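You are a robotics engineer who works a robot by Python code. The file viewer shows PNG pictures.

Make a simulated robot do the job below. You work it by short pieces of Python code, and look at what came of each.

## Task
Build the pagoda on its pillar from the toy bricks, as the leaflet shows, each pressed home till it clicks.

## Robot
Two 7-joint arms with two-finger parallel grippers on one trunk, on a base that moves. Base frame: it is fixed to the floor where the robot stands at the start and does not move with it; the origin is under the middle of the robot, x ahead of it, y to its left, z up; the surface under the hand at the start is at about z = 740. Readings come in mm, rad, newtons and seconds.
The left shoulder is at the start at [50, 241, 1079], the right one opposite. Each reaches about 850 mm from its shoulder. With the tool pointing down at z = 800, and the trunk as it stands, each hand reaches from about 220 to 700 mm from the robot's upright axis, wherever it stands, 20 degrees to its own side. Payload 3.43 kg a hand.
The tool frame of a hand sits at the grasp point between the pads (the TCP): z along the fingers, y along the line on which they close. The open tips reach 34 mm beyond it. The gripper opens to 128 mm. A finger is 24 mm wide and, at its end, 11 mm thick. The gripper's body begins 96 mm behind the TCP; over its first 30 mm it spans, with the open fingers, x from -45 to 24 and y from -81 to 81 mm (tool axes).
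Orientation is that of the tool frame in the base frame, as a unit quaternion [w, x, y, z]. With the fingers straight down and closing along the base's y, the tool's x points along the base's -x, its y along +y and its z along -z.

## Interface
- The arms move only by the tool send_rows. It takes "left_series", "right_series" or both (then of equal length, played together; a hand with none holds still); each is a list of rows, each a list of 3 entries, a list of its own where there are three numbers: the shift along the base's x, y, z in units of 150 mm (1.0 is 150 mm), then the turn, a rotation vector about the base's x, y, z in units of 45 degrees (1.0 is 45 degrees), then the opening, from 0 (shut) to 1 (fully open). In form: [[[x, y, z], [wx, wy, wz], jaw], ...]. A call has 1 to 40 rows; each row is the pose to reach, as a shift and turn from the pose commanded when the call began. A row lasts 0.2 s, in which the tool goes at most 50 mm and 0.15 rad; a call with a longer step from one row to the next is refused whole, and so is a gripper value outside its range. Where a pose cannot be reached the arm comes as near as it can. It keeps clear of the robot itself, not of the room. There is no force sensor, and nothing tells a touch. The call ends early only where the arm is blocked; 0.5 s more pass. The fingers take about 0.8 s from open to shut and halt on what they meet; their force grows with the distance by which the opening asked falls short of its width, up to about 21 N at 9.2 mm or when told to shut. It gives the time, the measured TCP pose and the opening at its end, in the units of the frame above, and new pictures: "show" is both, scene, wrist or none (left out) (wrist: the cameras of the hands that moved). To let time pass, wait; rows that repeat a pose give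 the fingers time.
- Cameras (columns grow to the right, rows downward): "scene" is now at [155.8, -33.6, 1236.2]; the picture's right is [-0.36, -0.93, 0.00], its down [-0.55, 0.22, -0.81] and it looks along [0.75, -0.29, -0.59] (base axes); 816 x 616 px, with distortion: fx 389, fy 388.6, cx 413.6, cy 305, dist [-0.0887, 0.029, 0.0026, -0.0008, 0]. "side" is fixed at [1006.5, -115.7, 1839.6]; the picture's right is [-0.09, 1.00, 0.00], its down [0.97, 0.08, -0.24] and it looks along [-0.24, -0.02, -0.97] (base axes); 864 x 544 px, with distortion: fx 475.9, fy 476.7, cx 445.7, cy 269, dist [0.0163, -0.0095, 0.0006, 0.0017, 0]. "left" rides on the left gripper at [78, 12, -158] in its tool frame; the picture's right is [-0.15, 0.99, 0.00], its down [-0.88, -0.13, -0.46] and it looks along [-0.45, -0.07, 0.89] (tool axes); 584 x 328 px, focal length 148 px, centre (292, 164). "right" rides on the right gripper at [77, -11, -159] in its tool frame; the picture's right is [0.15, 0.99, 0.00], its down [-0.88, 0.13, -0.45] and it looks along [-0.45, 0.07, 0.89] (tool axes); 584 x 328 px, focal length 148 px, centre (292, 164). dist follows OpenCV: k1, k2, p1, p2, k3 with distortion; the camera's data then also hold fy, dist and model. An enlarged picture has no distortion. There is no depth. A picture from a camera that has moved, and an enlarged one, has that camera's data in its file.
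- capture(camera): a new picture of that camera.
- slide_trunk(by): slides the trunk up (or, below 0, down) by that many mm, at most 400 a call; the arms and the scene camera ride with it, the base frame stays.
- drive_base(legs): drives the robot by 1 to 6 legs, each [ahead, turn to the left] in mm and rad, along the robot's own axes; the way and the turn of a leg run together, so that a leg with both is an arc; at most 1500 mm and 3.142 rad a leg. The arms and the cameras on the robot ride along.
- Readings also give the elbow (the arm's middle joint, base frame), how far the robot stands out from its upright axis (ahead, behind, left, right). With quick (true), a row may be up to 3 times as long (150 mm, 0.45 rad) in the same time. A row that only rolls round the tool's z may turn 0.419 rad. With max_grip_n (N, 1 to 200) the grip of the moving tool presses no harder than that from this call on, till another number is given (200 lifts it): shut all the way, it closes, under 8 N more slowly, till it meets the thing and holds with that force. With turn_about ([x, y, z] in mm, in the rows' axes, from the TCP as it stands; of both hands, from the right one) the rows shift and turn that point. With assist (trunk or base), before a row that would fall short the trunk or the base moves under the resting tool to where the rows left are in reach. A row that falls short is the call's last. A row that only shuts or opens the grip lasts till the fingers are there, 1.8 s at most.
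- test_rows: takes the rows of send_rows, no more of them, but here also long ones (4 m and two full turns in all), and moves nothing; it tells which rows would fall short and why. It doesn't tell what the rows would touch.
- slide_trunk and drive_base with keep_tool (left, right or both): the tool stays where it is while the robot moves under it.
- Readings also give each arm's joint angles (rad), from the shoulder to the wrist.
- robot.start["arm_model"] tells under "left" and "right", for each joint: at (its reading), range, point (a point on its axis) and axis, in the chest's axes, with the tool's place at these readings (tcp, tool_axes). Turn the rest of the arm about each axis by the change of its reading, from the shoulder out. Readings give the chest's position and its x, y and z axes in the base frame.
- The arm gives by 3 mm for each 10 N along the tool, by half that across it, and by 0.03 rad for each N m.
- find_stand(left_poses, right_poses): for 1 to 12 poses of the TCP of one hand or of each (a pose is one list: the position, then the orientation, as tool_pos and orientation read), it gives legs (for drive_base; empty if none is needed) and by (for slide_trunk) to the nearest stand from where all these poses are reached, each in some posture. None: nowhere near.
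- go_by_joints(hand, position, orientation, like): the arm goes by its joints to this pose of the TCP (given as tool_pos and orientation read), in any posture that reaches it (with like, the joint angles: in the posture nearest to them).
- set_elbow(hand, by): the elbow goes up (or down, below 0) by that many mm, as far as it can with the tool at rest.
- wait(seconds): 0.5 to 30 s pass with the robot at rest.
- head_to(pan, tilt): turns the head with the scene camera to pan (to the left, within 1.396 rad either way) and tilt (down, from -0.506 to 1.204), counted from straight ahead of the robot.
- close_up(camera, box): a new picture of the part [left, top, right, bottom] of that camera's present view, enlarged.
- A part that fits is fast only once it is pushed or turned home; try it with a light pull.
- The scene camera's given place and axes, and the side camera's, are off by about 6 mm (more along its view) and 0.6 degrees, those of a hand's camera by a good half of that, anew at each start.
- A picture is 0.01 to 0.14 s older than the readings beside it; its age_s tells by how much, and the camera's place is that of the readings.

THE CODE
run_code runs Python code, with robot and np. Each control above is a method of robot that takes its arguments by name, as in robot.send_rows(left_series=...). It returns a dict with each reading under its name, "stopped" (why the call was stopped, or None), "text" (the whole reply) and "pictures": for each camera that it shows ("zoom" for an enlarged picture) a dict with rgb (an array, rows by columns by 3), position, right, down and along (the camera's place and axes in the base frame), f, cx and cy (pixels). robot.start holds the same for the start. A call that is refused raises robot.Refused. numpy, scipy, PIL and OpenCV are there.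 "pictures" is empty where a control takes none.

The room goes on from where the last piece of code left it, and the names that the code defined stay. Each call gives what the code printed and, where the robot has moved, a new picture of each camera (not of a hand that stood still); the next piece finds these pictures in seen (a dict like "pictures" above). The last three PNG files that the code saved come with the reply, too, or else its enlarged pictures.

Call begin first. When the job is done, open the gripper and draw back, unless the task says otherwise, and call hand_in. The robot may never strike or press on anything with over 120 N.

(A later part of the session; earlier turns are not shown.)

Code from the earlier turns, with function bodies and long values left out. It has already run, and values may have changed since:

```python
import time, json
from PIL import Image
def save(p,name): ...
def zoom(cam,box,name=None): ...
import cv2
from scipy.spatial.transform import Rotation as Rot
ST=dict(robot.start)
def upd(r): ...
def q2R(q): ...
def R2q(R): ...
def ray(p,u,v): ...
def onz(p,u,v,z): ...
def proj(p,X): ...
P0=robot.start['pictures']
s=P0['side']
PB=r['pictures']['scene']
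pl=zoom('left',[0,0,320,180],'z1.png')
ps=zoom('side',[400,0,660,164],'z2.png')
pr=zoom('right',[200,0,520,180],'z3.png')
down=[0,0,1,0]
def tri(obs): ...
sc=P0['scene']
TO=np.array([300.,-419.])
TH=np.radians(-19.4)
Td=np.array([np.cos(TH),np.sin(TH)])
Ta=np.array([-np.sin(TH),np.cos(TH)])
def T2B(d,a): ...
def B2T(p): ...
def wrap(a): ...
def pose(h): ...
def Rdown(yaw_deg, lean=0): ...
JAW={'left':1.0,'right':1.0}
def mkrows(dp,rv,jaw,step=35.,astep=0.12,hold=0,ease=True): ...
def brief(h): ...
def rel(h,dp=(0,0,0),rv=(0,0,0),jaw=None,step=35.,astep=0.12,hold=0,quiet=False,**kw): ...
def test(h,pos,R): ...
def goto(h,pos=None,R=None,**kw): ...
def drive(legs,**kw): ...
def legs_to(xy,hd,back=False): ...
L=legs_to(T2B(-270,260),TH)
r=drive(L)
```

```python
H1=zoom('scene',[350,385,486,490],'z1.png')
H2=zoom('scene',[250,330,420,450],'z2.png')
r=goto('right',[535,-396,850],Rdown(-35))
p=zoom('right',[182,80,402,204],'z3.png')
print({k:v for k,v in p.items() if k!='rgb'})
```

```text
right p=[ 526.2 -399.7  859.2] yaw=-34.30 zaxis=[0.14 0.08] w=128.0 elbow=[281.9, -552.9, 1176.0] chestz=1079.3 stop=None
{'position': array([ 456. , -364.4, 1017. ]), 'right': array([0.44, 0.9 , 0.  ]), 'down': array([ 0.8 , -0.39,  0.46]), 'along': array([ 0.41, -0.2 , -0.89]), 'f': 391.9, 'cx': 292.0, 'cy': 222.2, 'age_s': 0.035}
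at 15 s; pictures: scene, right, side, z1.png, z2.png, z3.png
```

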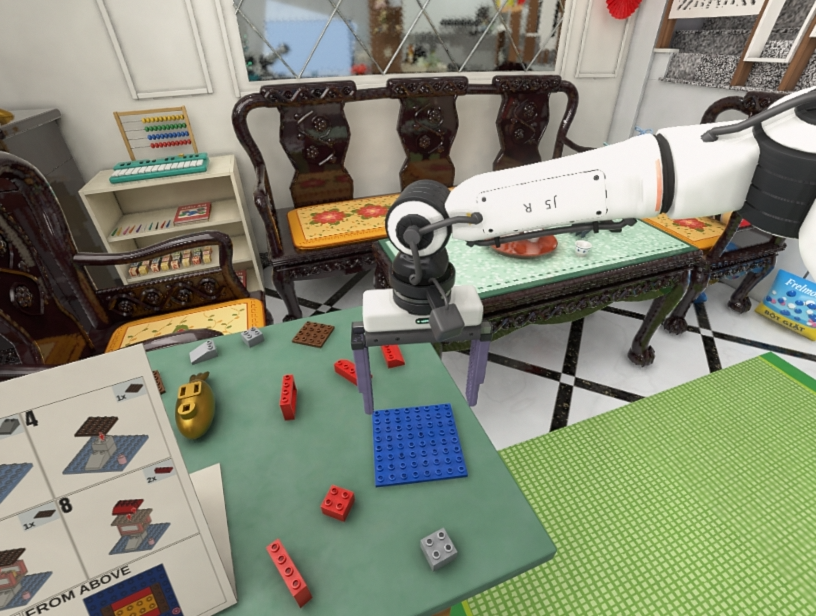

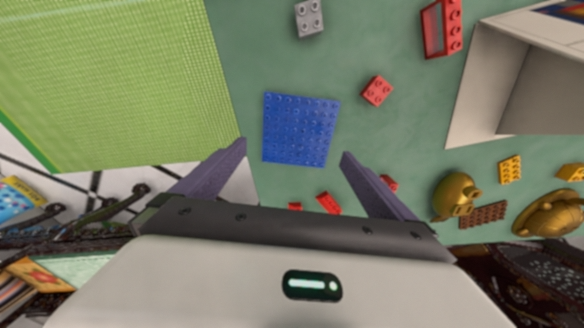

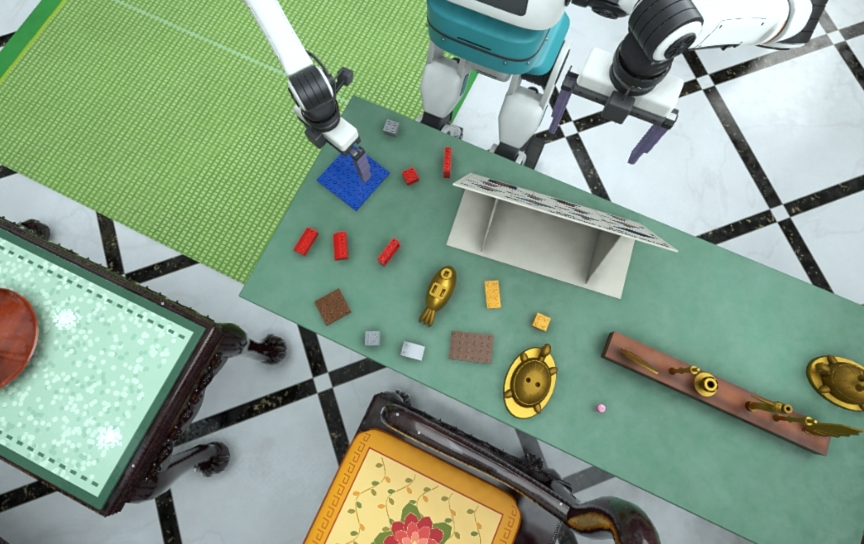

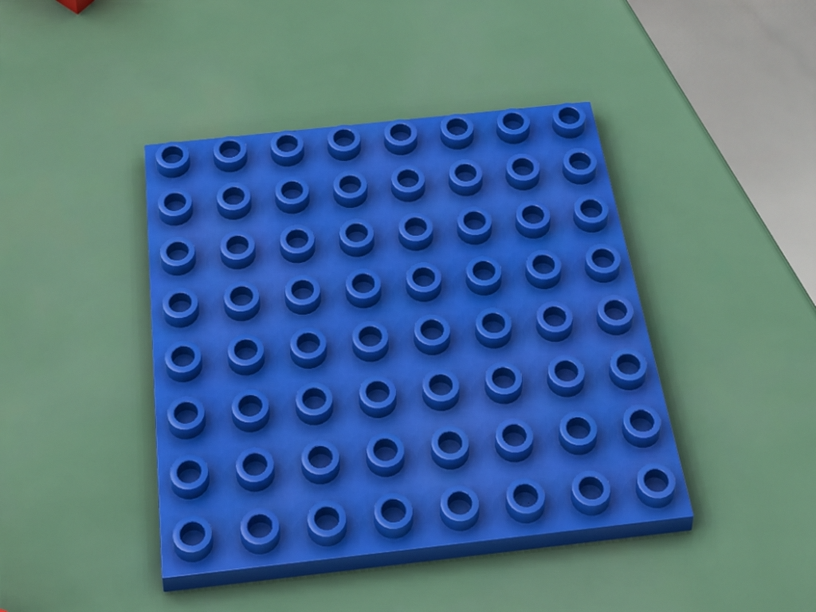

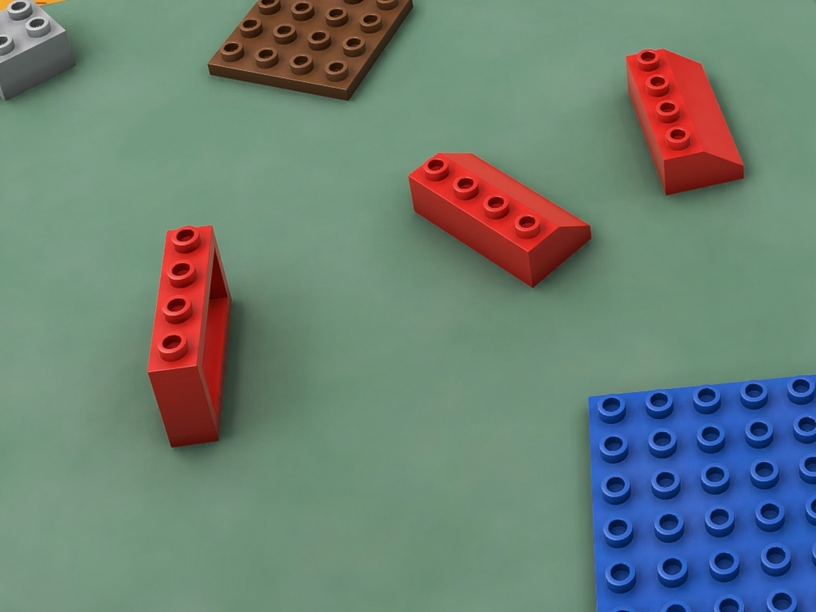

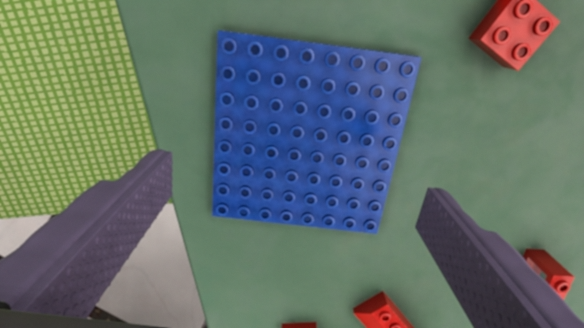

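```python
print(r['text'])
r=upd(robot.wait(seconds=0.5)); print(brief('right'))
print(test('right',[535,-396,850],Rdown(-35))['text'])
r=goto('right',[535,-396,850],Rdown(-35)); print(r['text'])
```

```text
clock: 15.3
left_tool_pos: [586.2, 89.8, 1131.6]
left_orientation: [0.002, 0.162, 0.987, 0.0]
left_width: 127.9
left_joint angles: [2.534, 0.932, -1.918, 1.641, -0.972, 1.972, -2.409]
left_elbow: [438.3, 317.7, 1239.5]
right_tool_pos: [526.2, -399.7, 859.2]
right_orientation: [0.001, 0.295, 0.956, 0.001]
right_width: 128.0
right_joint angles: [-1.159, 2.56, 1.054, 1.676, -1.246, 1.269, -1.915]
right_elbow: [281.9, -552.9, 1176.0]
right hand out of reach, approached as far as the arm can: row 8 (row 8: joint 1, 2 at its end (1 is at the shoulder); short by 12.0 mm and 0.017 rad)
right joints allow a turn about the tool's z of: [4.887, -1.047]
trunk travel left (down, up): [-250.0, 151.0]
robot x, y, heading: [125.4, -81.2, -0.325]
stands out: [530.0, 280.0, 548.0, 469.0]
chest position: [123.9, -81.4, 1079.3]
chest axes: [[0.9472, -0.3207, 0.0003], [0.3207, 0.9472, 0.0], [-0.0003, 0.0001, 1.0]]
head pan, tilt: [-0.374, 0.63]
right p=[ 526.4 -399.9  859. ] yaw=-34.19 zaxis=[0.18 0.19] w=128.0 elbow=[281.9, -552.9, 1176.0] chestz=1079.3 stop=None
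right hand would fall short: row 1 (row 1: joint 1, 2 at its end (1 is at the shoulder); short by 12.0 mm and 0.017 rad; another posture of the arm reaches the last pose; with assist the robot looks for a place from which the rows are in reach)
right p=[ 527.6 -398.9  858.4] yaw=-34.19 zaxis=[0.18 0.19] w=128.0 elbow=[281.9, -552.9, 1176.0] chestz=1079.3 stop=None
clock: 16.3
left_tool_pos: [586.5, 89.7, 1131.5]
left_orientation: [0.001, 0.162, 0.987, 0.0]
left_width: 127.9
left_joint angles: [2.534, 0.932, -1.918, 1.641, -0.972, 1.972, -2.409]
left_elbow: [438.3, 317.7, 1239.5]
right_tool_pos: [527.6, -398.9, 858.4]
right_orientation: [0.001, 0.294, 0.956, 0.002]
right_width: 128.0
right_joint angles: [-1.161, 2.56, 1.051, 1.677, -1.248, 1.264, -1.916]
right_elbow: [281.9, -552.9, 1176.0]
right hand out of reach, approached as far as the arm can: row 1 (row 1: joint 1, 2 at its end (1 is at the shoulder); short by 12.0 mm and 0.017 rad)
right joints allow a turn about the tool's z of: [4.887, -1.047]
trunk travel left (down, up): [-250.0, 151.0]
robot x, y, heading: [125.4, -81.2, -0.325]
stands out: [530.0, 280.0, 548.0, 469.0]
chest position: [124.1, -81.4, 1079.3]
chest axes: [[0.9472, -0.3206, 0.0], [0.3206, 0.9472, 0.0], [0.0, 0.0, 1.0]]
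head pan, tilt: [-0.374, 0.63]
at 16 s; pictures: scene, side
```

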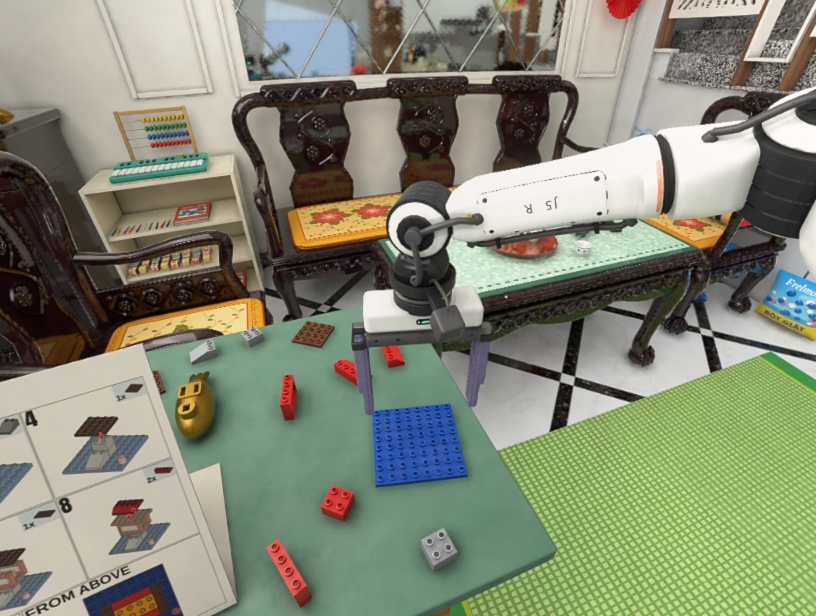

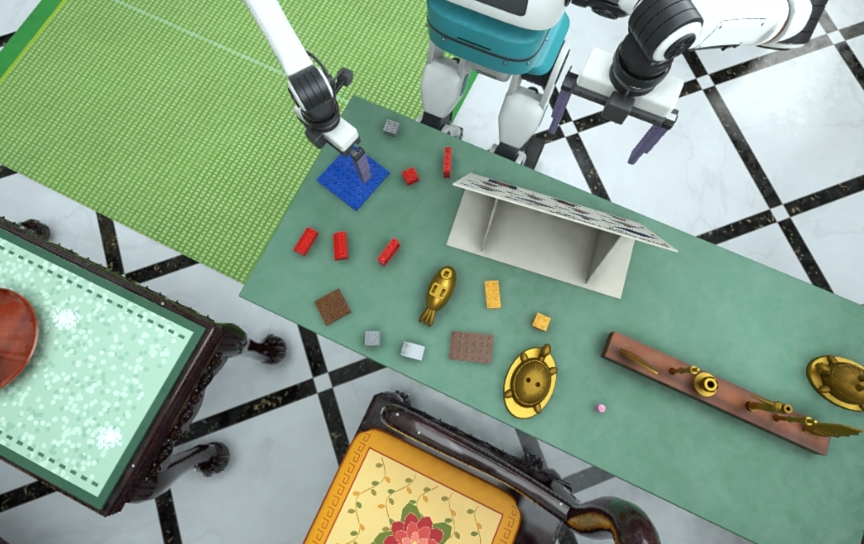

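```python
from scipy.optimize import least_squares
AM=robot.start['arm_model']
def fk(h,q):
    m=AM[h]; R=np.eye(3); t=np.zeros(3); pts=[]
    for i in range(7):
        a=np.array(m['axis'][i]); a=a/np.linalg.norm(a); p=np.array(m['point'][i])
        pts.append(R@p+t)
        Ri=Rot.from_rotvec(a*(q[i]-m['at'][i])).as_matrix()
        t=t+R@(p-Ri@p); R=R@Ri
    return R@np.array(m['tcp'])+t, R@np.array(m['tool_axes']).T, np.array(pts)
def chest(): return np.array(ST['chest position']), np.array(ST['chest axes']).T
def fkb(h,q,ch=None):
    c,C=ch or chest(); p,R,pts=fk(h,q); return C@p+c, C@R, pts@C.T+c
print(fkb('right',ST['right_joint angles'])[0],ST['right_tool_pos'])
def ik_all(h,pos,R,ch=None,n=40,seed=0):
    rg=np.array(AM[h]['range']); rs=np.random.RandomState(seed); out=[]
    Rm=R.as_matrix()
    def f(q):
        p,M,_=fkb(h,q,ch); return np.r_[(p-pos)/10,Rot.from_matrix(M@Rm.T).as_rotvec()*30]
    for k in range(n):
        q0=rg[:,0]+rs.rand(7)*(rg[:,1]-rg[:,0])
        o=least_squares(f,q0,bounds=(rg[:,0],rg[:,1]),max_nfev=60)
        if o.cost<1e-3:
            q=o.x; out.append((float(np.min(np.minimum(q-rg[:,0],rg[:,1]-q))),q,fkb(h,q,ch)[2][3]))
    return sorted(out,key=lambda t:-t[0])
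t=time.time()
for m,q,e in ik_all('right',np.array([525,-390,810]),Rdown(-26)): print(round(m,2),q,e)
print(time.time()-t)
```

```text
[ 525.96 -399.06  857.47] [527.6, -398.9, 858.4]
0.61 [ 1.66  0.63 -1.79  1.68  1.62 -1.39  1.17] [ 288.11 -567.81 1098.01]
0.51 [ 1.85  0.57 -2.06  1.68 -1.36  1.22 -2.  ] [ 293.64 -554.97 1144.29]
0.51 [ 1.53  0.64 -1.62  1.68  1.53 -1.5   1.17] [ 285.4  -570.41 1067.95]
0.49 [ 1.86  0.57 -2.08  1.68  1.79 -1.21  1.14] [ 294.16 -553.31 1148.38]
0.41 [ 1.41  0.64 -1.47  1.68  1.45 -1.6   1.16] [ 283.5  -569.15 1040.98]
0.39 [ 1.39  0.64 -1.43  1.68 -1.71  1.61 -1.99] [ 283.11 -568.54 1035.59]
0.38 [ 1.37  0.64 -1.41  1.68  1.42 -1.63  1.15] [ 282.94 -567.86 1031.32]
0.28 [ 1.26  0.62 -1.25  1.68 -1.81  1.73 -2.01] [ 281.74 -561.83 1004.22]
0.24 [ 1.22  0.6  -1.19  1.68  1.3  -1.76  1.12] [ 281.44 -558.51  993.84]
0.05 [ 1.01  0.5  -0.89  1.68  1.09 -1.96  1.04] [ 281.48 -531.05  940.34]
0.03 [ 2.15  0.33 -2.54  1.68  2.2  -0.88  0.96] [ 309.47 -492.36 1229.04]
0.03 [ 0.99  0.48 -0.86  1.68  1.06 -1.98  1.03] [ 281.54 -527.38  935.13]
0.0 [ 0.97  0.47 -0.83  1.68  1.03 -2.    1.02] [ 281.75 -522.7   929.06]
0.0 [ 2.17  0.3  -2.57  1.68 -0.9   0.85 -2.2 ] [ 310.73 -486.45 1233.59]
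9.550650835037231
at 16 s; pictures: none, as the robot has not moved
```

```python
r=goto('right',[380,-620,1000],Rdown(-26)); 
try:
    r=upd(robot.go_by_joints(hand='right',position=[400,-600,1000],orientation=R2q(Rdown(-26)),like=[1.75,0.6,-1.9,1.68,1.65,-1.35,1.17])); print(r['text'])
except robot.Refused as e: print('refused',e)
```

```text
right p=[ 379.3 -621.2 1001. ] yaw=-26.01 zaxis=[0.05 0.22] w=128.0 elbow=[84.8, -620.1, 1179.1] chestz=1079.2 stop=None
clock: 25.6
left_tool_pos: [586.3, 89.7, 1131.6]
left_orientation: [0.001, 0.162, 0.987, 0.0]
left_width: 127.9
left_joint angles: [2.536, 0.929, -1.916, 1.635, -0.97, 1.976, -2.409]
left_elbow: [437.5, 319.6, 1240.5]
right_tool_pos: [399.1, -601.0, 1000.0]
right_orientation: [0.0, 0.226, 0.974, 0.0]
right_width: 128.0
right_joint angles: [2.368, 1.157, -2.089, 1.669, 1.89, -1.763, 0.59]
right_elbow: [104.6, -620.5, 1170.5]
trunk travel left (down, up): [-250.0, 151.0]
robot x, y, heading: [125.4, -81.2, -0.325]
stands out: [473.0, 280.0, 547.0, 584.0]
chest position: [123.8, -81.3, 1077.3]
chest axes: [[0.9472, -0.3207, 0.0002], [0.3207, 0.9472, 0.0001], [-0.0002, 0.0, 1.0]]
head pan, tilt: [-0.374, 0.63]
at 26 s; pictures: scene, right, side
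```

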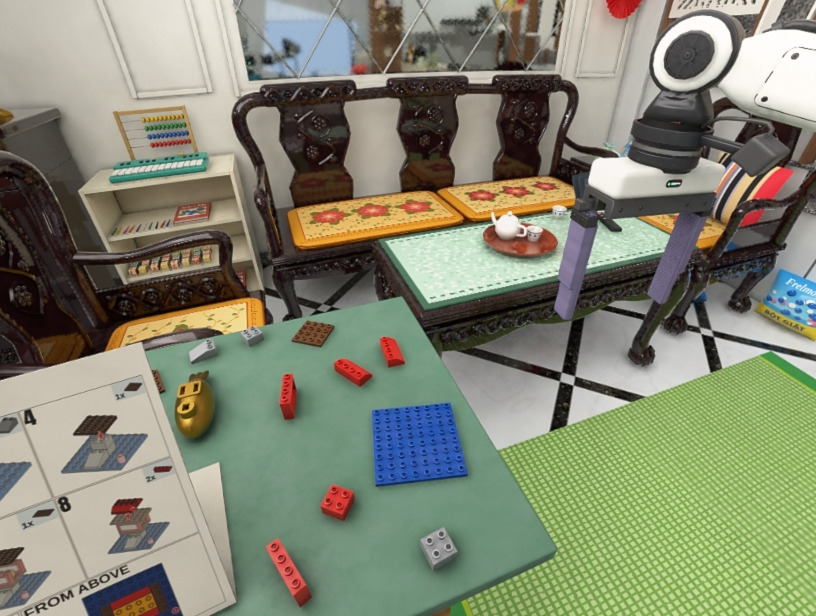

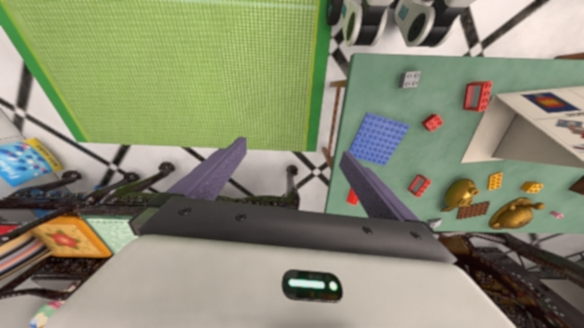

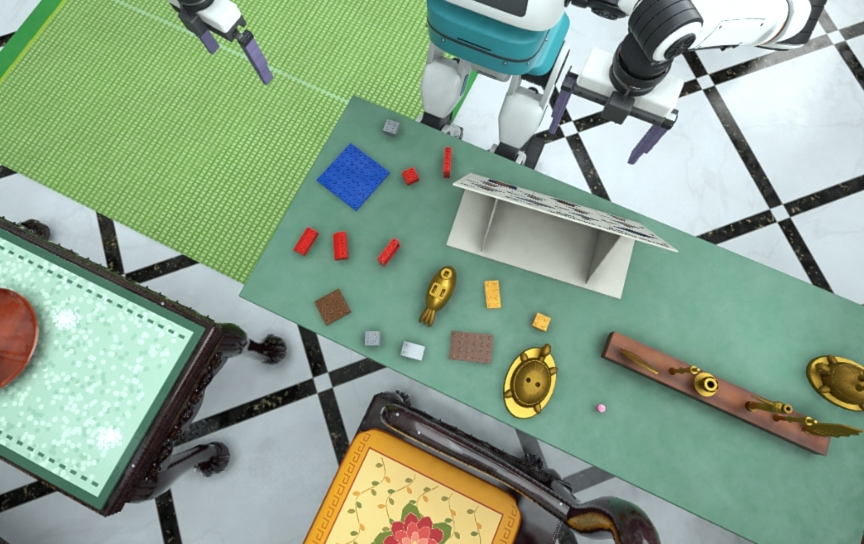

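```python
def rel(h,dp=(0,0,0),rv=(0,0,0),jaw=None,step=35.,astep=0.12,hold=0,quiet=False,**kw):
    if jaw is not None: JAW[h]=jaw
    rows=mkrows(np.array(dp,float),np.array(rv,float),JAW[h],step,astep,hold)
    assert len(rows)<=40
    r=upd(robot.send_rows(**{h+'_series':rows},**kw))
    short=[l for l in r['text'].split('\n') if 'reach' in l or 'short' in l or 'block' in l]
    if short: print('!!',short)
    if not quiet or r['stopped'] or short: print(brief(h))
    r['short']=bool(short)
    return r
SIZE={'left':(584,328),'right':(584,328),'scene':(816,616),'side':(864,544)}
def shot(cam,X,margin=8,name=None,maxzoom=6):
    r=robot.capture(camera=cam); upd(r); p=r['pictures'][cam]
    uv=proj(p,X); W,H=SIZE[cam]
    lo=uv.min(0)-margin; hi=uv.max(0)+margin; c=(lo+hi)/2
    w=max(hi[0]-lo[0],(hi[1]-lo[1])*W/H,W/maxzoom); w=min(w,W,(H-0.01)*W/H); h=w*H/W
    c=np.clip(c,[w/2,h/2],[W-w/2,H-h/2])
    box=[int(round(c[0]-w/2)),int(round(c[1]-h/2)),int(round(c[0]+w/2)),int(round(c[1]+h/2))]
    z=zoom(cam,box,name); z['cam']=cam; z['box']=box
    if cam in('left','right'): z['tcp']=pose(cam); z['width']=ST[cam+'_width']
    return z
def sq(c,half,yaw=0,z=None):
    R=Rot.from_euler('z',yaw,degrees=True); return np.array(c)+R.apply([[i*half,j*half,0] for i in(-1,1) for j in(-1,1)])
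PC0=np.array([519,-386,745.])
CAL=[]
for (dx,dy,z,yaw,lean) in [(5,0,860,-35,0),(5,0,810,-35,0),(0,0,815,10,0),(0,0,820,55,0),(0,0,830,-35,-15),(0,0,815,-80,0),(0,0,820,-125,0),(0,0,840,-35,18)]:
    r=goto('right',[PC0[0]+dx,PC0[1]+dy,z],Rdown(yaw,lean))
    if r['short']: break
    upd(robot.wait(seconds=0.5))
    CAL.append(shot('right',sq(PC0,64,-35),margin=3))
for i,k in enumerate((1,3,6)): save(CAL[k],f'z{i+1}.png')
print(ST['right_joint angles'])
```

```text
right p=[ 524.6 -383.3  859.1] yaw=-34.80 zaxis=[ 0.22 -0.07] w=128.0 elbow=[285.7, -546.8, 1180.7] chestz=1077.3 stop=None
right p=[ 524.9 -386.7  810.4] yaw=-34.80 zaxis=[-0.4   0.25] w=128.0 elbow=[296.3, -551.7, 1157.0] chestz=1077.4 stop=None
right p=[ 519.6 -385.1  816.6] yaw=9.76 zaxis=[ 0.12 -0.1 ] w=128.0 elbow=[291.5, -554.3, 1153.2] chestz=1078.2 stop=None
right p=[ 518.3 -386.8  818.2] yaw=55.28 zaxis=[-0.    0.26] w=128.0 elbow=[285.8, -561.2, 1144.6] chestz=1076.8 stop=None
right p=[ 519.6 -386.6  831.7] yaw=-35.15 zaxis=[-12.28   8.29] w=128.0 elbow=[306.9, -540.4, 1154.1] chestz=1076.8 stop=None
right p=[ 519.3 -386.3  815.2] yaw=-80.02 zaxis=[0.22 0.26] w=128.0 elbow=[295.2, -545.7, 1166.9] chestz=1079.3 stop=None
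right p=[ 518.4 -386.1  817.7] yaw=-125.23 zaxis=[-0.2  -0.11] w=128.0 elbow=[296.6, -540.0, 1181.1] chestz=1077.6 stop=None
right p=[ 517.9 -384.4  840.4] yaw=-35.03 zaxis=[14.56 -9.93] w=128.0 elbow=[279.6, -549.9, 1193.5] chestz=1077.3 stop=None
[2.049, 0.567, -2.178, 1.998, 1.477, -1.126, 1.688]
at 47 s; pictures: scene, right, side, z1.png, z2.png, z3.png
```

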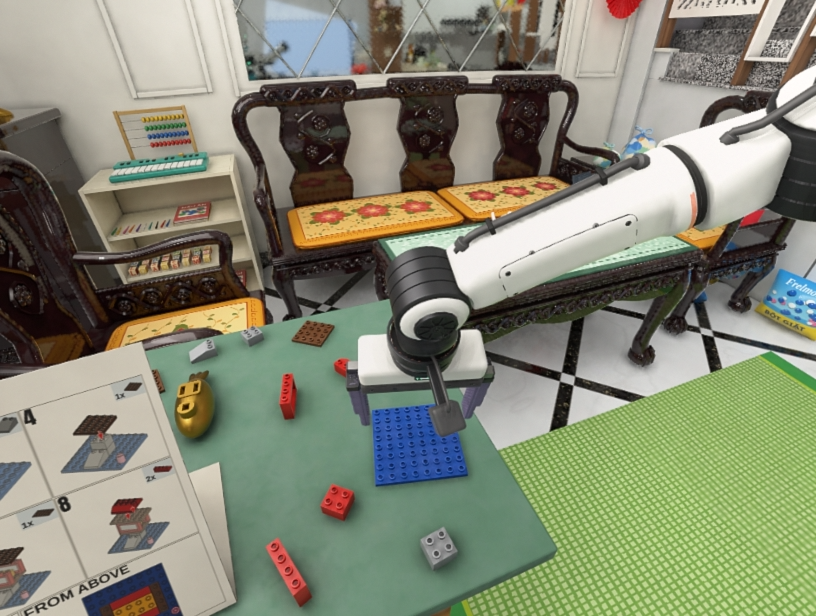

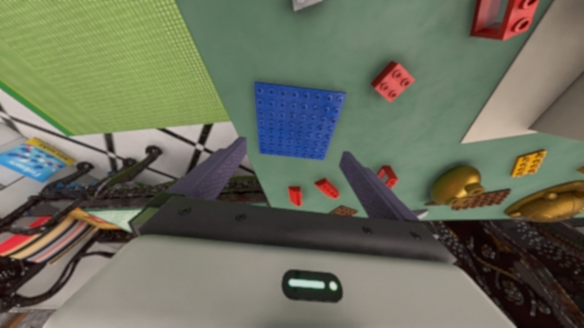

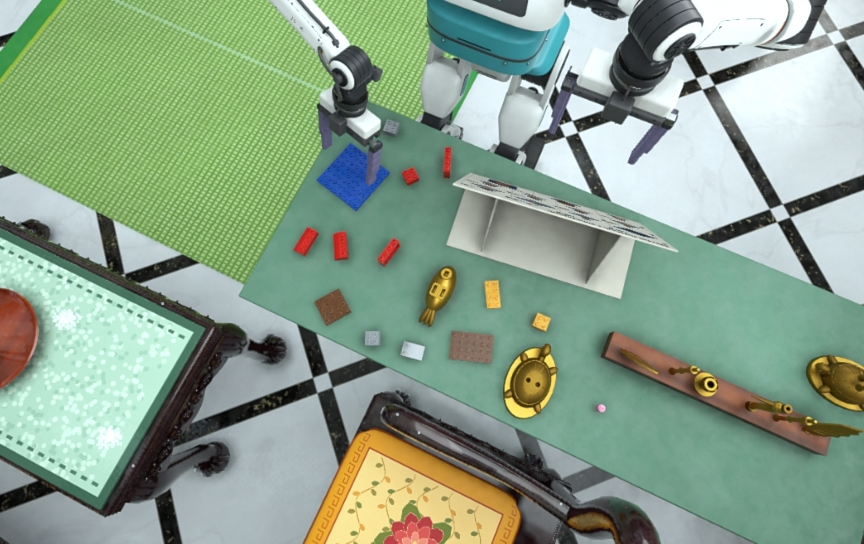

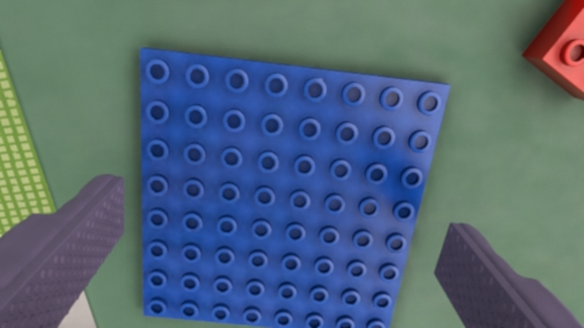

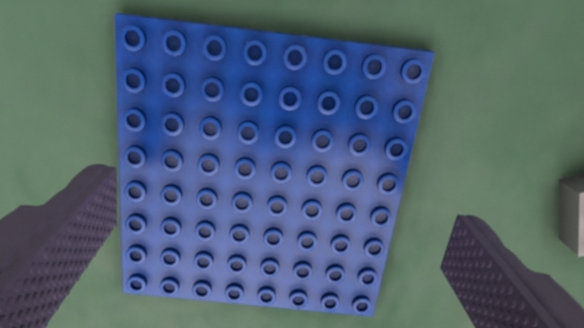

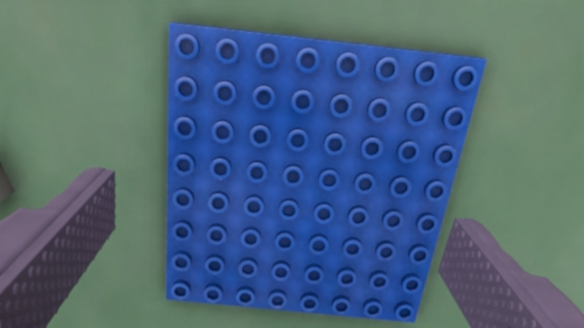

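```python
from scipy import ndimage as ndi
def mkT(R,t):
    T=np.eye(4); T[:3,:3]=R.as_matrix() if isinstance(R,Rot) else R; T[:3,3]=t; return T
def v2T(v): return mkT(Rot.from_rotvec(v[3:6]),v[:3])
def T2v(T): return np.r_[T[:3,3],Rot.from_matrix(T[:3,:3]).as_rotvec()]
def ap(T,X): return np.asarray(X,float)@T[:3,:3].T+T[:3,3]
inv=np.linalg.inv
def camT(p):
    M=np.stack([p['right'],p['down'],p['along']],1); U,_,Vt=np.linalg.svd(M); return mkT(U@Vt,p['position'])
def pj(p,Xc): # camera frame -> pixel (zoom pictures, no distortion)
    Xc=np.asarray(Xc); return np.stack([p['cx']+p['f']*Xc[...,0]/Xc[...,2],p['cy']+p['f']*Xc[...,1]/Xc[...,2]],-1)
def gray(p):
    if 'g' not in p: p['g']=np.log(np.asarray(p['rgb']).astype(np.float32).mean(2)+15)
    return p['g']
RES=0.15; RI,RO=2.9,4.7
def ringtpl(ri=None,ro=None):
    ri=ri or RI; ro=ro or RO
    n=int(6/RES); yy,xx=np.mgrid[-n:n+1,-n:n+1]*RES; r=np.hypot(xx,yy); s=0.35
    G=lambda m: np.exp(-(r-m)**2/(2*s*s))
    a=G(ri+0.45);b=G(ri-0.45);c=G(ro-0.45);d=G(ro+0.45)
    return (a/a.sum()-b/b.sum()+c/c.sum()-d/d.sum()).astype(np.float32),n
TPL,TN=ringtpl()
def ringmap(p,Tco,C,s):
    m=TN+int(s/RES); yy,xx=np.mgrid[-m:m+1,-m:m+1]*RES
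    X=np.stack([xx+C[0],yy+C[1],0*xx+C[2]],-1); uv=pj(p,ap(Tco,X)).astype(np.float32)
    g=gray(p); c=uv[m,m]; rad=np.abs(uv[m-TN:m+TN+1,m-TN:m+TN+1]-c).max((0,1))*0.85
    if c[0]<rad[0] or c[1]<rad[1] or c[0]>g.shape[1]-1-rad[0] or c[1]>g.shape[0]-1-rad[1]: return None
    patch=cv2.remap(g,uv[...,0],uv[...,1],cv2.INTER_CUBIC,borderMode=cv2.BORDER_REPLICATE)
    return cv2.matchTemplate(patch,TPL,cv2.TM_CCORR)
def peak(S):
    k=(S.shape[0]-1)//2; iy,ix=np.unravel_index(S.argmax(),S.shape)
    if min(iy,ix)==0 or max(iy,ix)==S.shape[0]-1: return None
    q=lambda a,b,c: 0.5*(a-c)/(a-2*b+c-1e-12)
    return (ix-k+q(*S[iy,ix-1:ix+2]))*RES,(iy-k+q(*S[iy-1:iy+2,ix]))*RES,float(S.max())
def findring(p,Tco,C,s=1.5):
    S=ringmap(p,Tco,C,s)
    if S is None: return None
    o=peak(S)
    if o is None: return None
    return pj(p,ap(Tco,np.array([C[0]+o[0],C[1]+o[1],C[2]]))),o[2]
def grid(nx,ny,z=0,P=16.): return np.array([[(i-(nx-1)/2)*P,(j-(ny-1)/2)*P,z] for i in range(nx) for j in range(ny)])
def pnp(p,Tco,X,uv):
    o=least_squares(lambda v:(pj(p,ap(Tco@v2T(v),X))-uv).ravel(),np.zeros(6),loss='soft_l1',f_scale=0.4,x_scale=[1,1,1,.02,.02,.02])
    return Tco@v2T(o.x), np.linalg.norm(o.fun.reshape(-1,2),axis=1)
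def coarse(p,Tco,G,s=7.5,yaws=(0,),zs=(0,)):
    best=None
    for dz in zs:
      for y in yaws:
        T=Tco@v2T([0,0,dz,0,0,np.radians(y)])
        Ss=[S for S in (ringmap(p,T,C,s) for C in G) if S is not None]
        if not Ss: continue
        S=np.sum(Ss,0); o=peak(S)
        if o and (best is None or o[2]>best[0]): best=(o[2],T@v2T([o[0],o[1],0,0,0,0]))
    return best[1]
def fitgrid(p,Tco,G,ss=(2.5,1.2,1.0),thr=0.08):
    for s in ss:
        f=[(C,findring(p,Tco,C,s)) for C in G]; f=[(C,o[0],o[1]) for C,o in f if o and o[1]>thr]
        X=np.array([a[0] for a in f]); uv=np.array([a[1] for a in f])
        Tco,e=pnp(p,Tco,X,uv)
    return Tco,X,uv,e
def overlay(p,items,name,sc=2):
    im=cv2.resize(np.asarray(p['rgb']).astype(np.uint8),None,fx=sc,fy=sc,interpolation=cv2.INTER_CUBIC)
    for pts,col,closed in items:
        q=((np.asarray(pts)+0.5)*sc-0.5)*16
        if closed is None:
            for a in q: cv2.circle(im,(int(a[0]),int(a[1])),24,col,-1,cv2.LINE_AA,4)
        else: cv2.polylines(im,[q.astype(np.int32)],closed,col,1,cv2.LINE_AA,4)
    if name: Image.fromarray(im).save(name)
    return im
th=np.linspace(0,2*np.pi,40,endpoint=False); CIRC=np.stack([np.cos(th),np.sin(th),0*th],1)
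def ringitems(p,T,G,col=(255,255,0)): return [(pj(p,ap(T,C+CIRC*r)),col,True) for C in G for r in (RI,RO)]
def boxitems(p,T,hx,hy,z0,z1,col=(255,0,255),c=(0,0)):
    b=np.array([[-hx,-hy,0],[hx,-hy,0],[hx,hy,0],[-hx,hy,0.]])+[c[0],c[1],0]
    return [(pj(p,ap(T,b+[0,0,z])),col,True) for z in (z0,z1)]+[(pj(p,ap(T,[a+[0,0,z0],a+[0,0,z1]])),col,False) for a in b]
G88=grid(8,8)
Tp=mkT(Rot.from_euler('z',-35,degrees=True),PC0)
ims=[]
for p in CAL:
    ims.append(overlay(p,ringitems(p,inv(camT(p))@Tp,G88),None,sc=1))
Image.fromarray(np.vstack([np.hstack(ims[i:i+2]) for i in range(0,8,2)])).save('z1.png')
```

```text
at 47 s; pictures: z1.png
```

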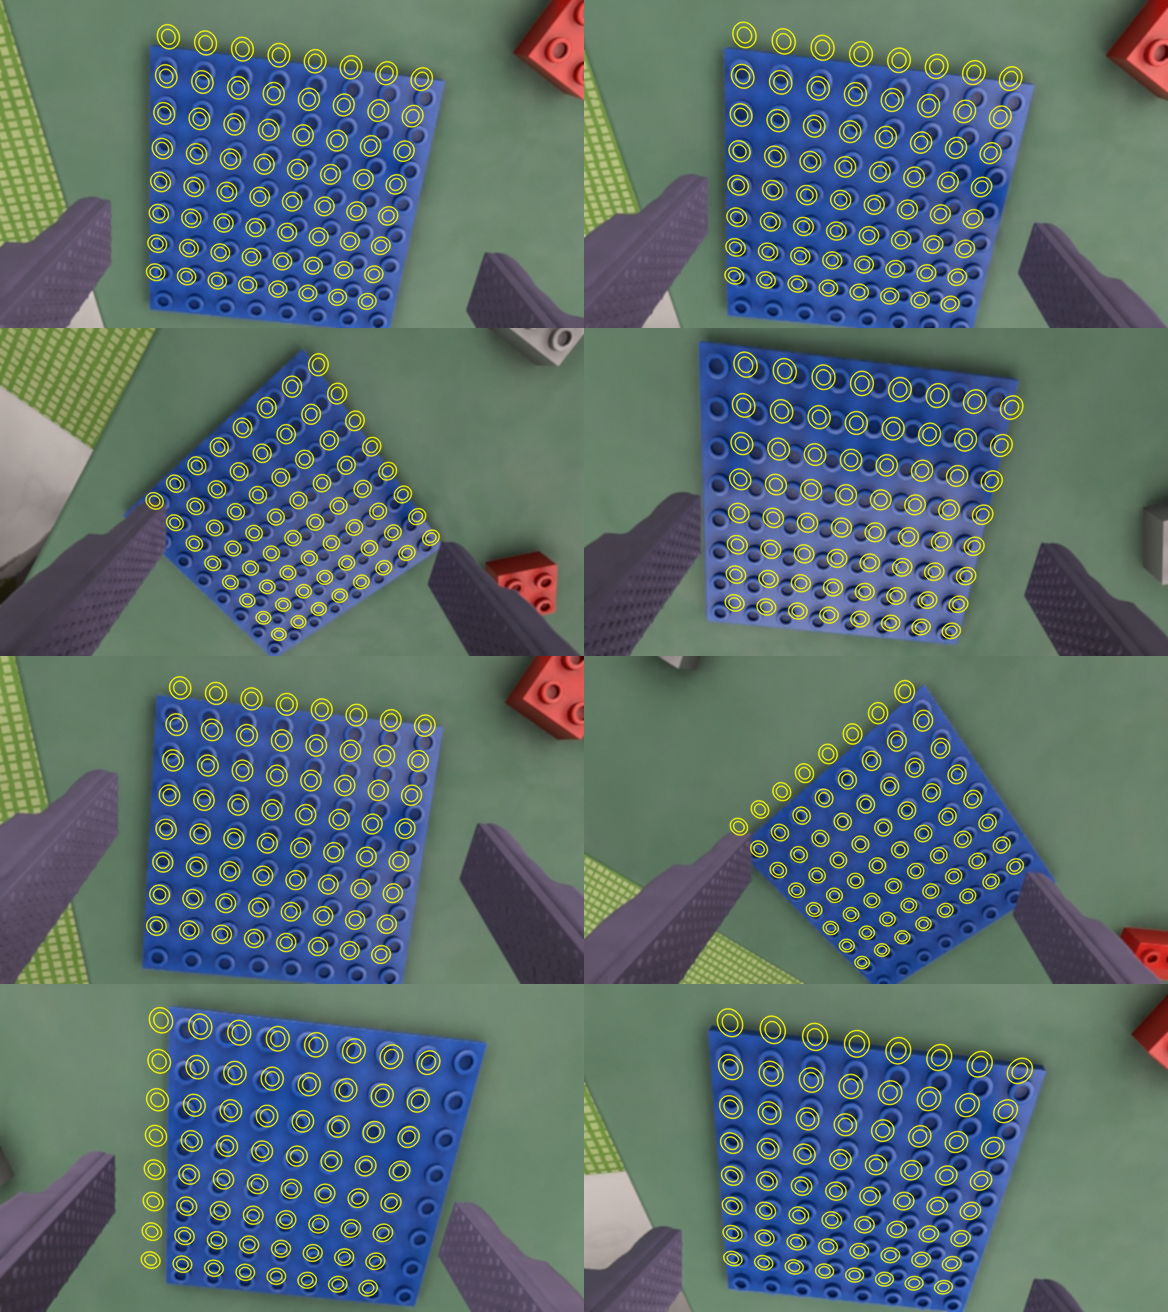

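```python
Tp=mkT(Rot.from_euler('z',-35,degrees=True),PC0)@v2T([14,2,8,0,0,0])
OBS=[];ims=[]
for p in CAL:
    T=coarse(p,inv(camT(p))@Tp,G88[::3],zs=(-5,0,5),yaws=(0,))
    T,X,uv,e=fitgrid(p,T,G88)
    OBS.append((p,X,uv)); W=camT(p)@T
    print(len(X),np.median(e).round(2),e.max().round(2),W[:3,3],Rot.from_matrix(W[:3,:3]).as_euler('xyz',degrees=True))
    ims.append(overlay(p,ringitems(p,T,X),None,sc=1))
Image.fromarray(np.vstack([np.hstack(ims[i:i+2]) for i in range(0,8,2)])).save('z1.png')
def bundle(OBS,Tp,free_scale=True):
    def f(v):
        D=v2T(v[:6]); W=Tp@v2T(v[6:12]); sc=1+v[12]*free_scale
        return np.concatenate([(pj(p,ap(inv(camT(p)@D)@W,X*sc))-uv).ravel() for p,X,uv in OBS]+[[v[12]*1e-3]])
    o=least_squares(f,np.zeros(13),loss='soft_l1',f_scale=1.0,x_scale=[1,1,1,.01,.01,.01]*2+[.01])
    return v2T(o.x[:6]),Tp@v2T(o.x[6:12]),1+o.x[12],o
for fs in (True,False):
    D,W,sc,o=bundle(OBS,Tp,fs)
    print('D',o.x[:3],np.degrees(o.x[3:6]),'plate',W[:3,3],Rot.from_matrix(W[:3,:3]).as_euler('xyz',degrees=True),'pitch',16*sc,'rms',np.sqrt(np.mean(o.fun**2)))
print([onz(H1,u,v,752) for u,v in [(163,577),(692,516),(590,102),(145,145)]])
```

```text
62 0.05 0.17 [ 528.73 -388.04  754.7 ] [  0.1    0.47 -32.63]
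60 0.07 0.18 [ 529.82 -389.2   754.73] [  0.13   0.45 -32.75]
62 0.08 0.52 [ 525.21 -389.74  755.02] [ -0.15   0.42 -32.72]
64 0.06 0.2 [ 524.34 -390.88  755.02] [ -0.43   0.21 -32.75]
62 0.06 0.24 [ 528.12 -390.57  755.51] [  0.11   0.49 -32.77]
62 0.05 0.22 [ 531.84 -390.55  756.65] [  0.29   0.18 -32.69]
64 0.06 0.15 [ 531.21 -393.32  754.69] [  0.3   -0.22 -32.66]
63 0.05 0.18 [ 526.7  -387.4   753.76] [  0.04   0.31 -32.59]
D [ -5.36 -10.41  -2.91] [-1.78  0.52 -1.26] plate [ 528.25 -392.49  743.73] [ -0.29  -0.57 -31.35] pitch 16.851488170375404 rms 1.3427967892824224
D [-3.88 -6.78  5.79] [-1.04  0.21 -1.06] plate [ 527.81 -392.2   748.1 ] [ -0.3   -0.34 -31.64] pitch 16.0 rms 1.3903548359888236
[array([ 496.93, -296.05,  752.  ]), array([ 429.51, -398.76,  752.  ]), array([ 531.71, -466.04,  752.  ]), array([ 599.2 , -363.12,  752.  ])]
at 47 s; pictures: z1.png
```

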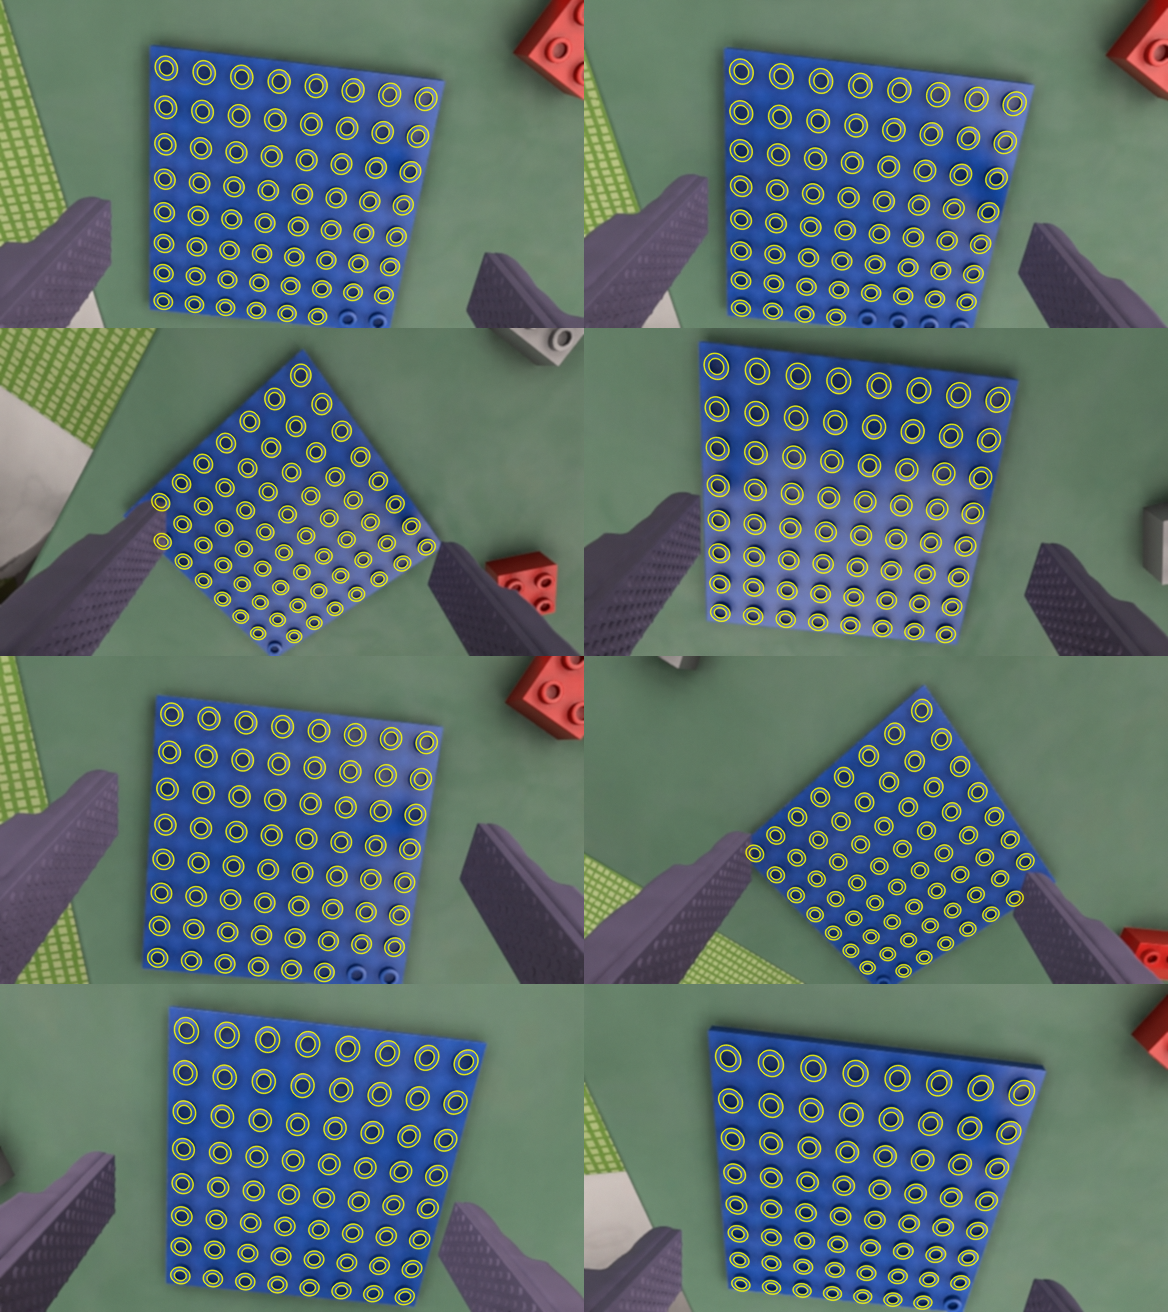

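```python
def handeye(OBS,prior=True,sr=0.15,st=0.8):
    Ts=[pnp(p,inv(camT(p))@Tp,X,uv)[0] for p,X,uv in OBS]
    def f(v):
        D=v2T(v[:6]); W=Tp@v2T(v[6:12]); out=[]
        for (p,X,uv),T in zip(OBS,Ts):
            e=T2v(inv(W)@camT(p)@D@T); out+=[e[:3]/st,np.degrees(e[3:])/sr]
        out+=[v[:3]/2.5,np.degrees(v[3:6])/0.4]
        return np.concatenate(out)
    o=least_squares(f,np.zeros(12),x_scale=[1,1,1,.01,.01,.01]*2)
    D=v2T(o.x[:6]); W=Tp@v2T(o.x[6:12])
    print('D',o.x[:3],np.degrees(o.x[3:6]),'plate',W[:3,3],Rot.from_matrix(W[:3,:3]).as_euler('xyz',degrees=True))
    print(o.fun[:-6].reshape(-1,6)*([st]*3+[sr]*3))
    return D,W
D,W=handeye(OBS)
for p in CAL:
    M=inv(mkT(p['tcp'][1],p['tcp'][0]))@camT(p); print(M[:3,3],np.degrees(T2v(M)[3:]))
```

```text
D [-2.66 -2.03  3.07] [-0.34 -0.22 -0.09] plate [ 527.74 -392.47  751.87] [ -0.09   0.04 -32.72]
[[ 0.    0.64 -0.33 -0.01  0.07  0.06]
 [ 1.21  0.42 -0.33  0.02  0.05 -0.05]
 [-0.26 -0.66  0.    0.05 -0.02 -0.02]
 [-0.24  0.8  -0.03  0.01 -0.04 -0.06]
 [-0.2  -1.7   0.35 -0.01  0.08 -0.03]
 [ 0.85  0.5   1.56 -0.02  0.02  0.01]
 [-0.12 -0.12 -0.43  0.03 -0.06  0.04]
 [-1.25  0.12 -0.8  -0.06 -0.1   0.05]]
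[  77.16  -12.34 -157.71] [-22.36 -19.17  79.82]
[  76.62  -12.97 -158.37] [-22.5  -19.26  79.96]
[  79.19  -12.76 -157.56] [-22.38 -19.24  79.94]
[  77.36  -11.88 -158.71] [-22.28 -19.28  79.97]
[  78.2   -13.63 -157.46] [-22.28 -19.42  79.96]
[  76.33  -11.78 -159.31] [-22.37 -19.17  79.85]
[  77.05  -11.71 -158.06] [-22.35 -19.25  79.93]
[  77.83  -12.75 -157.89] [-22.29 -19.12  79.75]
at 47 s; pictures: none, as the robot has not moved
```

```python
DCAL={'right':D}; PW=W.copy()
def cT(p): return camT(p)@DCAL.get(p.get('cam'),np.eye(4))
def show(T): return f"{T[:3,3]} eul {Rot.from_matrix(T[:3,:3]).as_euler('xyz',degrees=True)}"
r=goto('right',[528,-392,810],Rdown(-32.7))
print(robot.capture(camera='right').keys())
def probe(tag):
    p=shot('right',ap(PW,grid(2,2,P=110)),margin=0)
    T,X,uv,e=fitgrid(p,inv(cT(p))@PW,G88,ss=(4,1.2))
    C=inv(T)  # camera in plate
    print(tag,'vis',(PW@C)[:3,3],'given',cT(p)[:3,3],'tcp',p['tcp'][0],'chest',ST['chest position'],ST['clock'],Rot.from_matrix((PW@C)[:3,:3]).as_euler('xyz',degrees=True))
probe('a');probe('b')
for i in range(3):
    upd(robot.wait(seconds=0.5)); probe('w')
for d in ([1,0,0],[1,0,0],[-1,0,0],[0,1,0],[0,-0.5,0],[0,0,-2],[0,0,-2],[0,0,4]):
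    rel('right',d,quiet=True); probe(str(d))
```

```text
right p=[ 529.9 -392.5  811.3] yaw=-32.41 zaxis=[-0.22  0.06] w=128.0 elbow=[297.2, -548.3, 1153.7] chestz=1077.1 stop=None
dict_keys(['stopped', 'text', 'taken', 'pictures'])
a vis [ 456.42 -363.92  965.24] given [ 457.03 -363.06  964.45] tcp [ 529.9 -392.5  811.3] chest [125.2, -82.0, 1077.1] 48.5 [152.72   0.29  66.01]
b vis [ 456.42 -363.92  965.24] given [ 457.03 -363.06  964.45] tcp [ 529.9 -392.5  811.3] chest [125.2, -82.0, 1077.1] 48.5 [152.72   0.28  66.01]
w vis [ 455.7  -363.46  965.32] given [ 455.64 -362.27  964.84] tcp [ 529.8 -392.5  811.6] chest [125.0, -81.8, 1077.1] 49.0 [152.49   0.31  65.99]
w vis [ 455.64 -363.38  965.35] given [ 455.54 -362.27  964.84] tcp [ 529.8 -392.6  811.7] chest [125.0, -81.8, 1077.1] 49.5 [152.45   0.33  65.97]
w vis [ 455.62 -363.41  965.34] given [ 455.54 -362.37  964.94] tcp [ 529.8 -392.6  811.7] chest [125.0, -81.8, 1077.1] 50.0 [152.45   0.32  65.96]
[1, 0, 0] vis [ 457.19 -363.29  963.87] given [ 457.25 -362.77  963.85] tcp [ 530.3 -391.8  808.6] chest [125.1, -81.8, 1077.1] 50.7 [152.48   0.33  65.99]
[1, 0, 0] vis [ 456.63 -363.47  963.97] given [ 456.75 -362.98  963.95] tcp [ 529.8 -392.   808.7] chest [125.0, -81.8, 1077.1] 51.0 [152.46   0.33  65.99]
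[-1, 0, 0] vis [ 456.63 -363.55  964.95] given [ 455.95 -363.27  964.74] tcp [ 530.8 -392.8  811.2] chest [125.0, -81.8, 1077.1] 51.4 [152.45   0.31  65.97]
[0, 1, 0] vis [ 456.52 -362.58  964.39] given [ 456.05 -362.97  964.44] tcp [ 529.4 -390.7  809.5] chest [125.0, -81.9, 1077.1] 52.2 [152.45   0.34  65.99]
[0, -0.5, 0] vis [ 456.59 -362.78  964.6 ] given [ 456.15 -363.07  964.54] tcp [ 529.5 -390.8  809.7] chest [125.0, -81.8, 1077.1] 52.5 [152.45   0.31  65.99]
[0, 0, -2] vis [ 456.69 -362.84  963.35] given [ 457.15 -362.47  962.65] tcp [ 530.6 -391.3  808.3] chest [125.0, -81.8, 1077.1] 53.2 [152.45   0.32  65.97]
[0, 0, -2] vis [ 456.76 -361.57  961.12] given [ 456.96 -361.37  960.94] tcp [ 529.5 -391.4  805.5] chest [125.1, -81.8, 1077.1] 53.6 [152.46   0.33  65.97]
[0, 0, 4] vis [ 456.16 -361.99  965.22] given [ 456.75 -361.67  965.25] tcp [ 531.1 -391.3  810.5] chest [125.1, -81.8, 1077.1] 54.3 [152.46   0.31  65.98]
at 54 s; pictures: scene, right, side, 109_zoom.png, 112_zoom.png, 115_zoom.png
```

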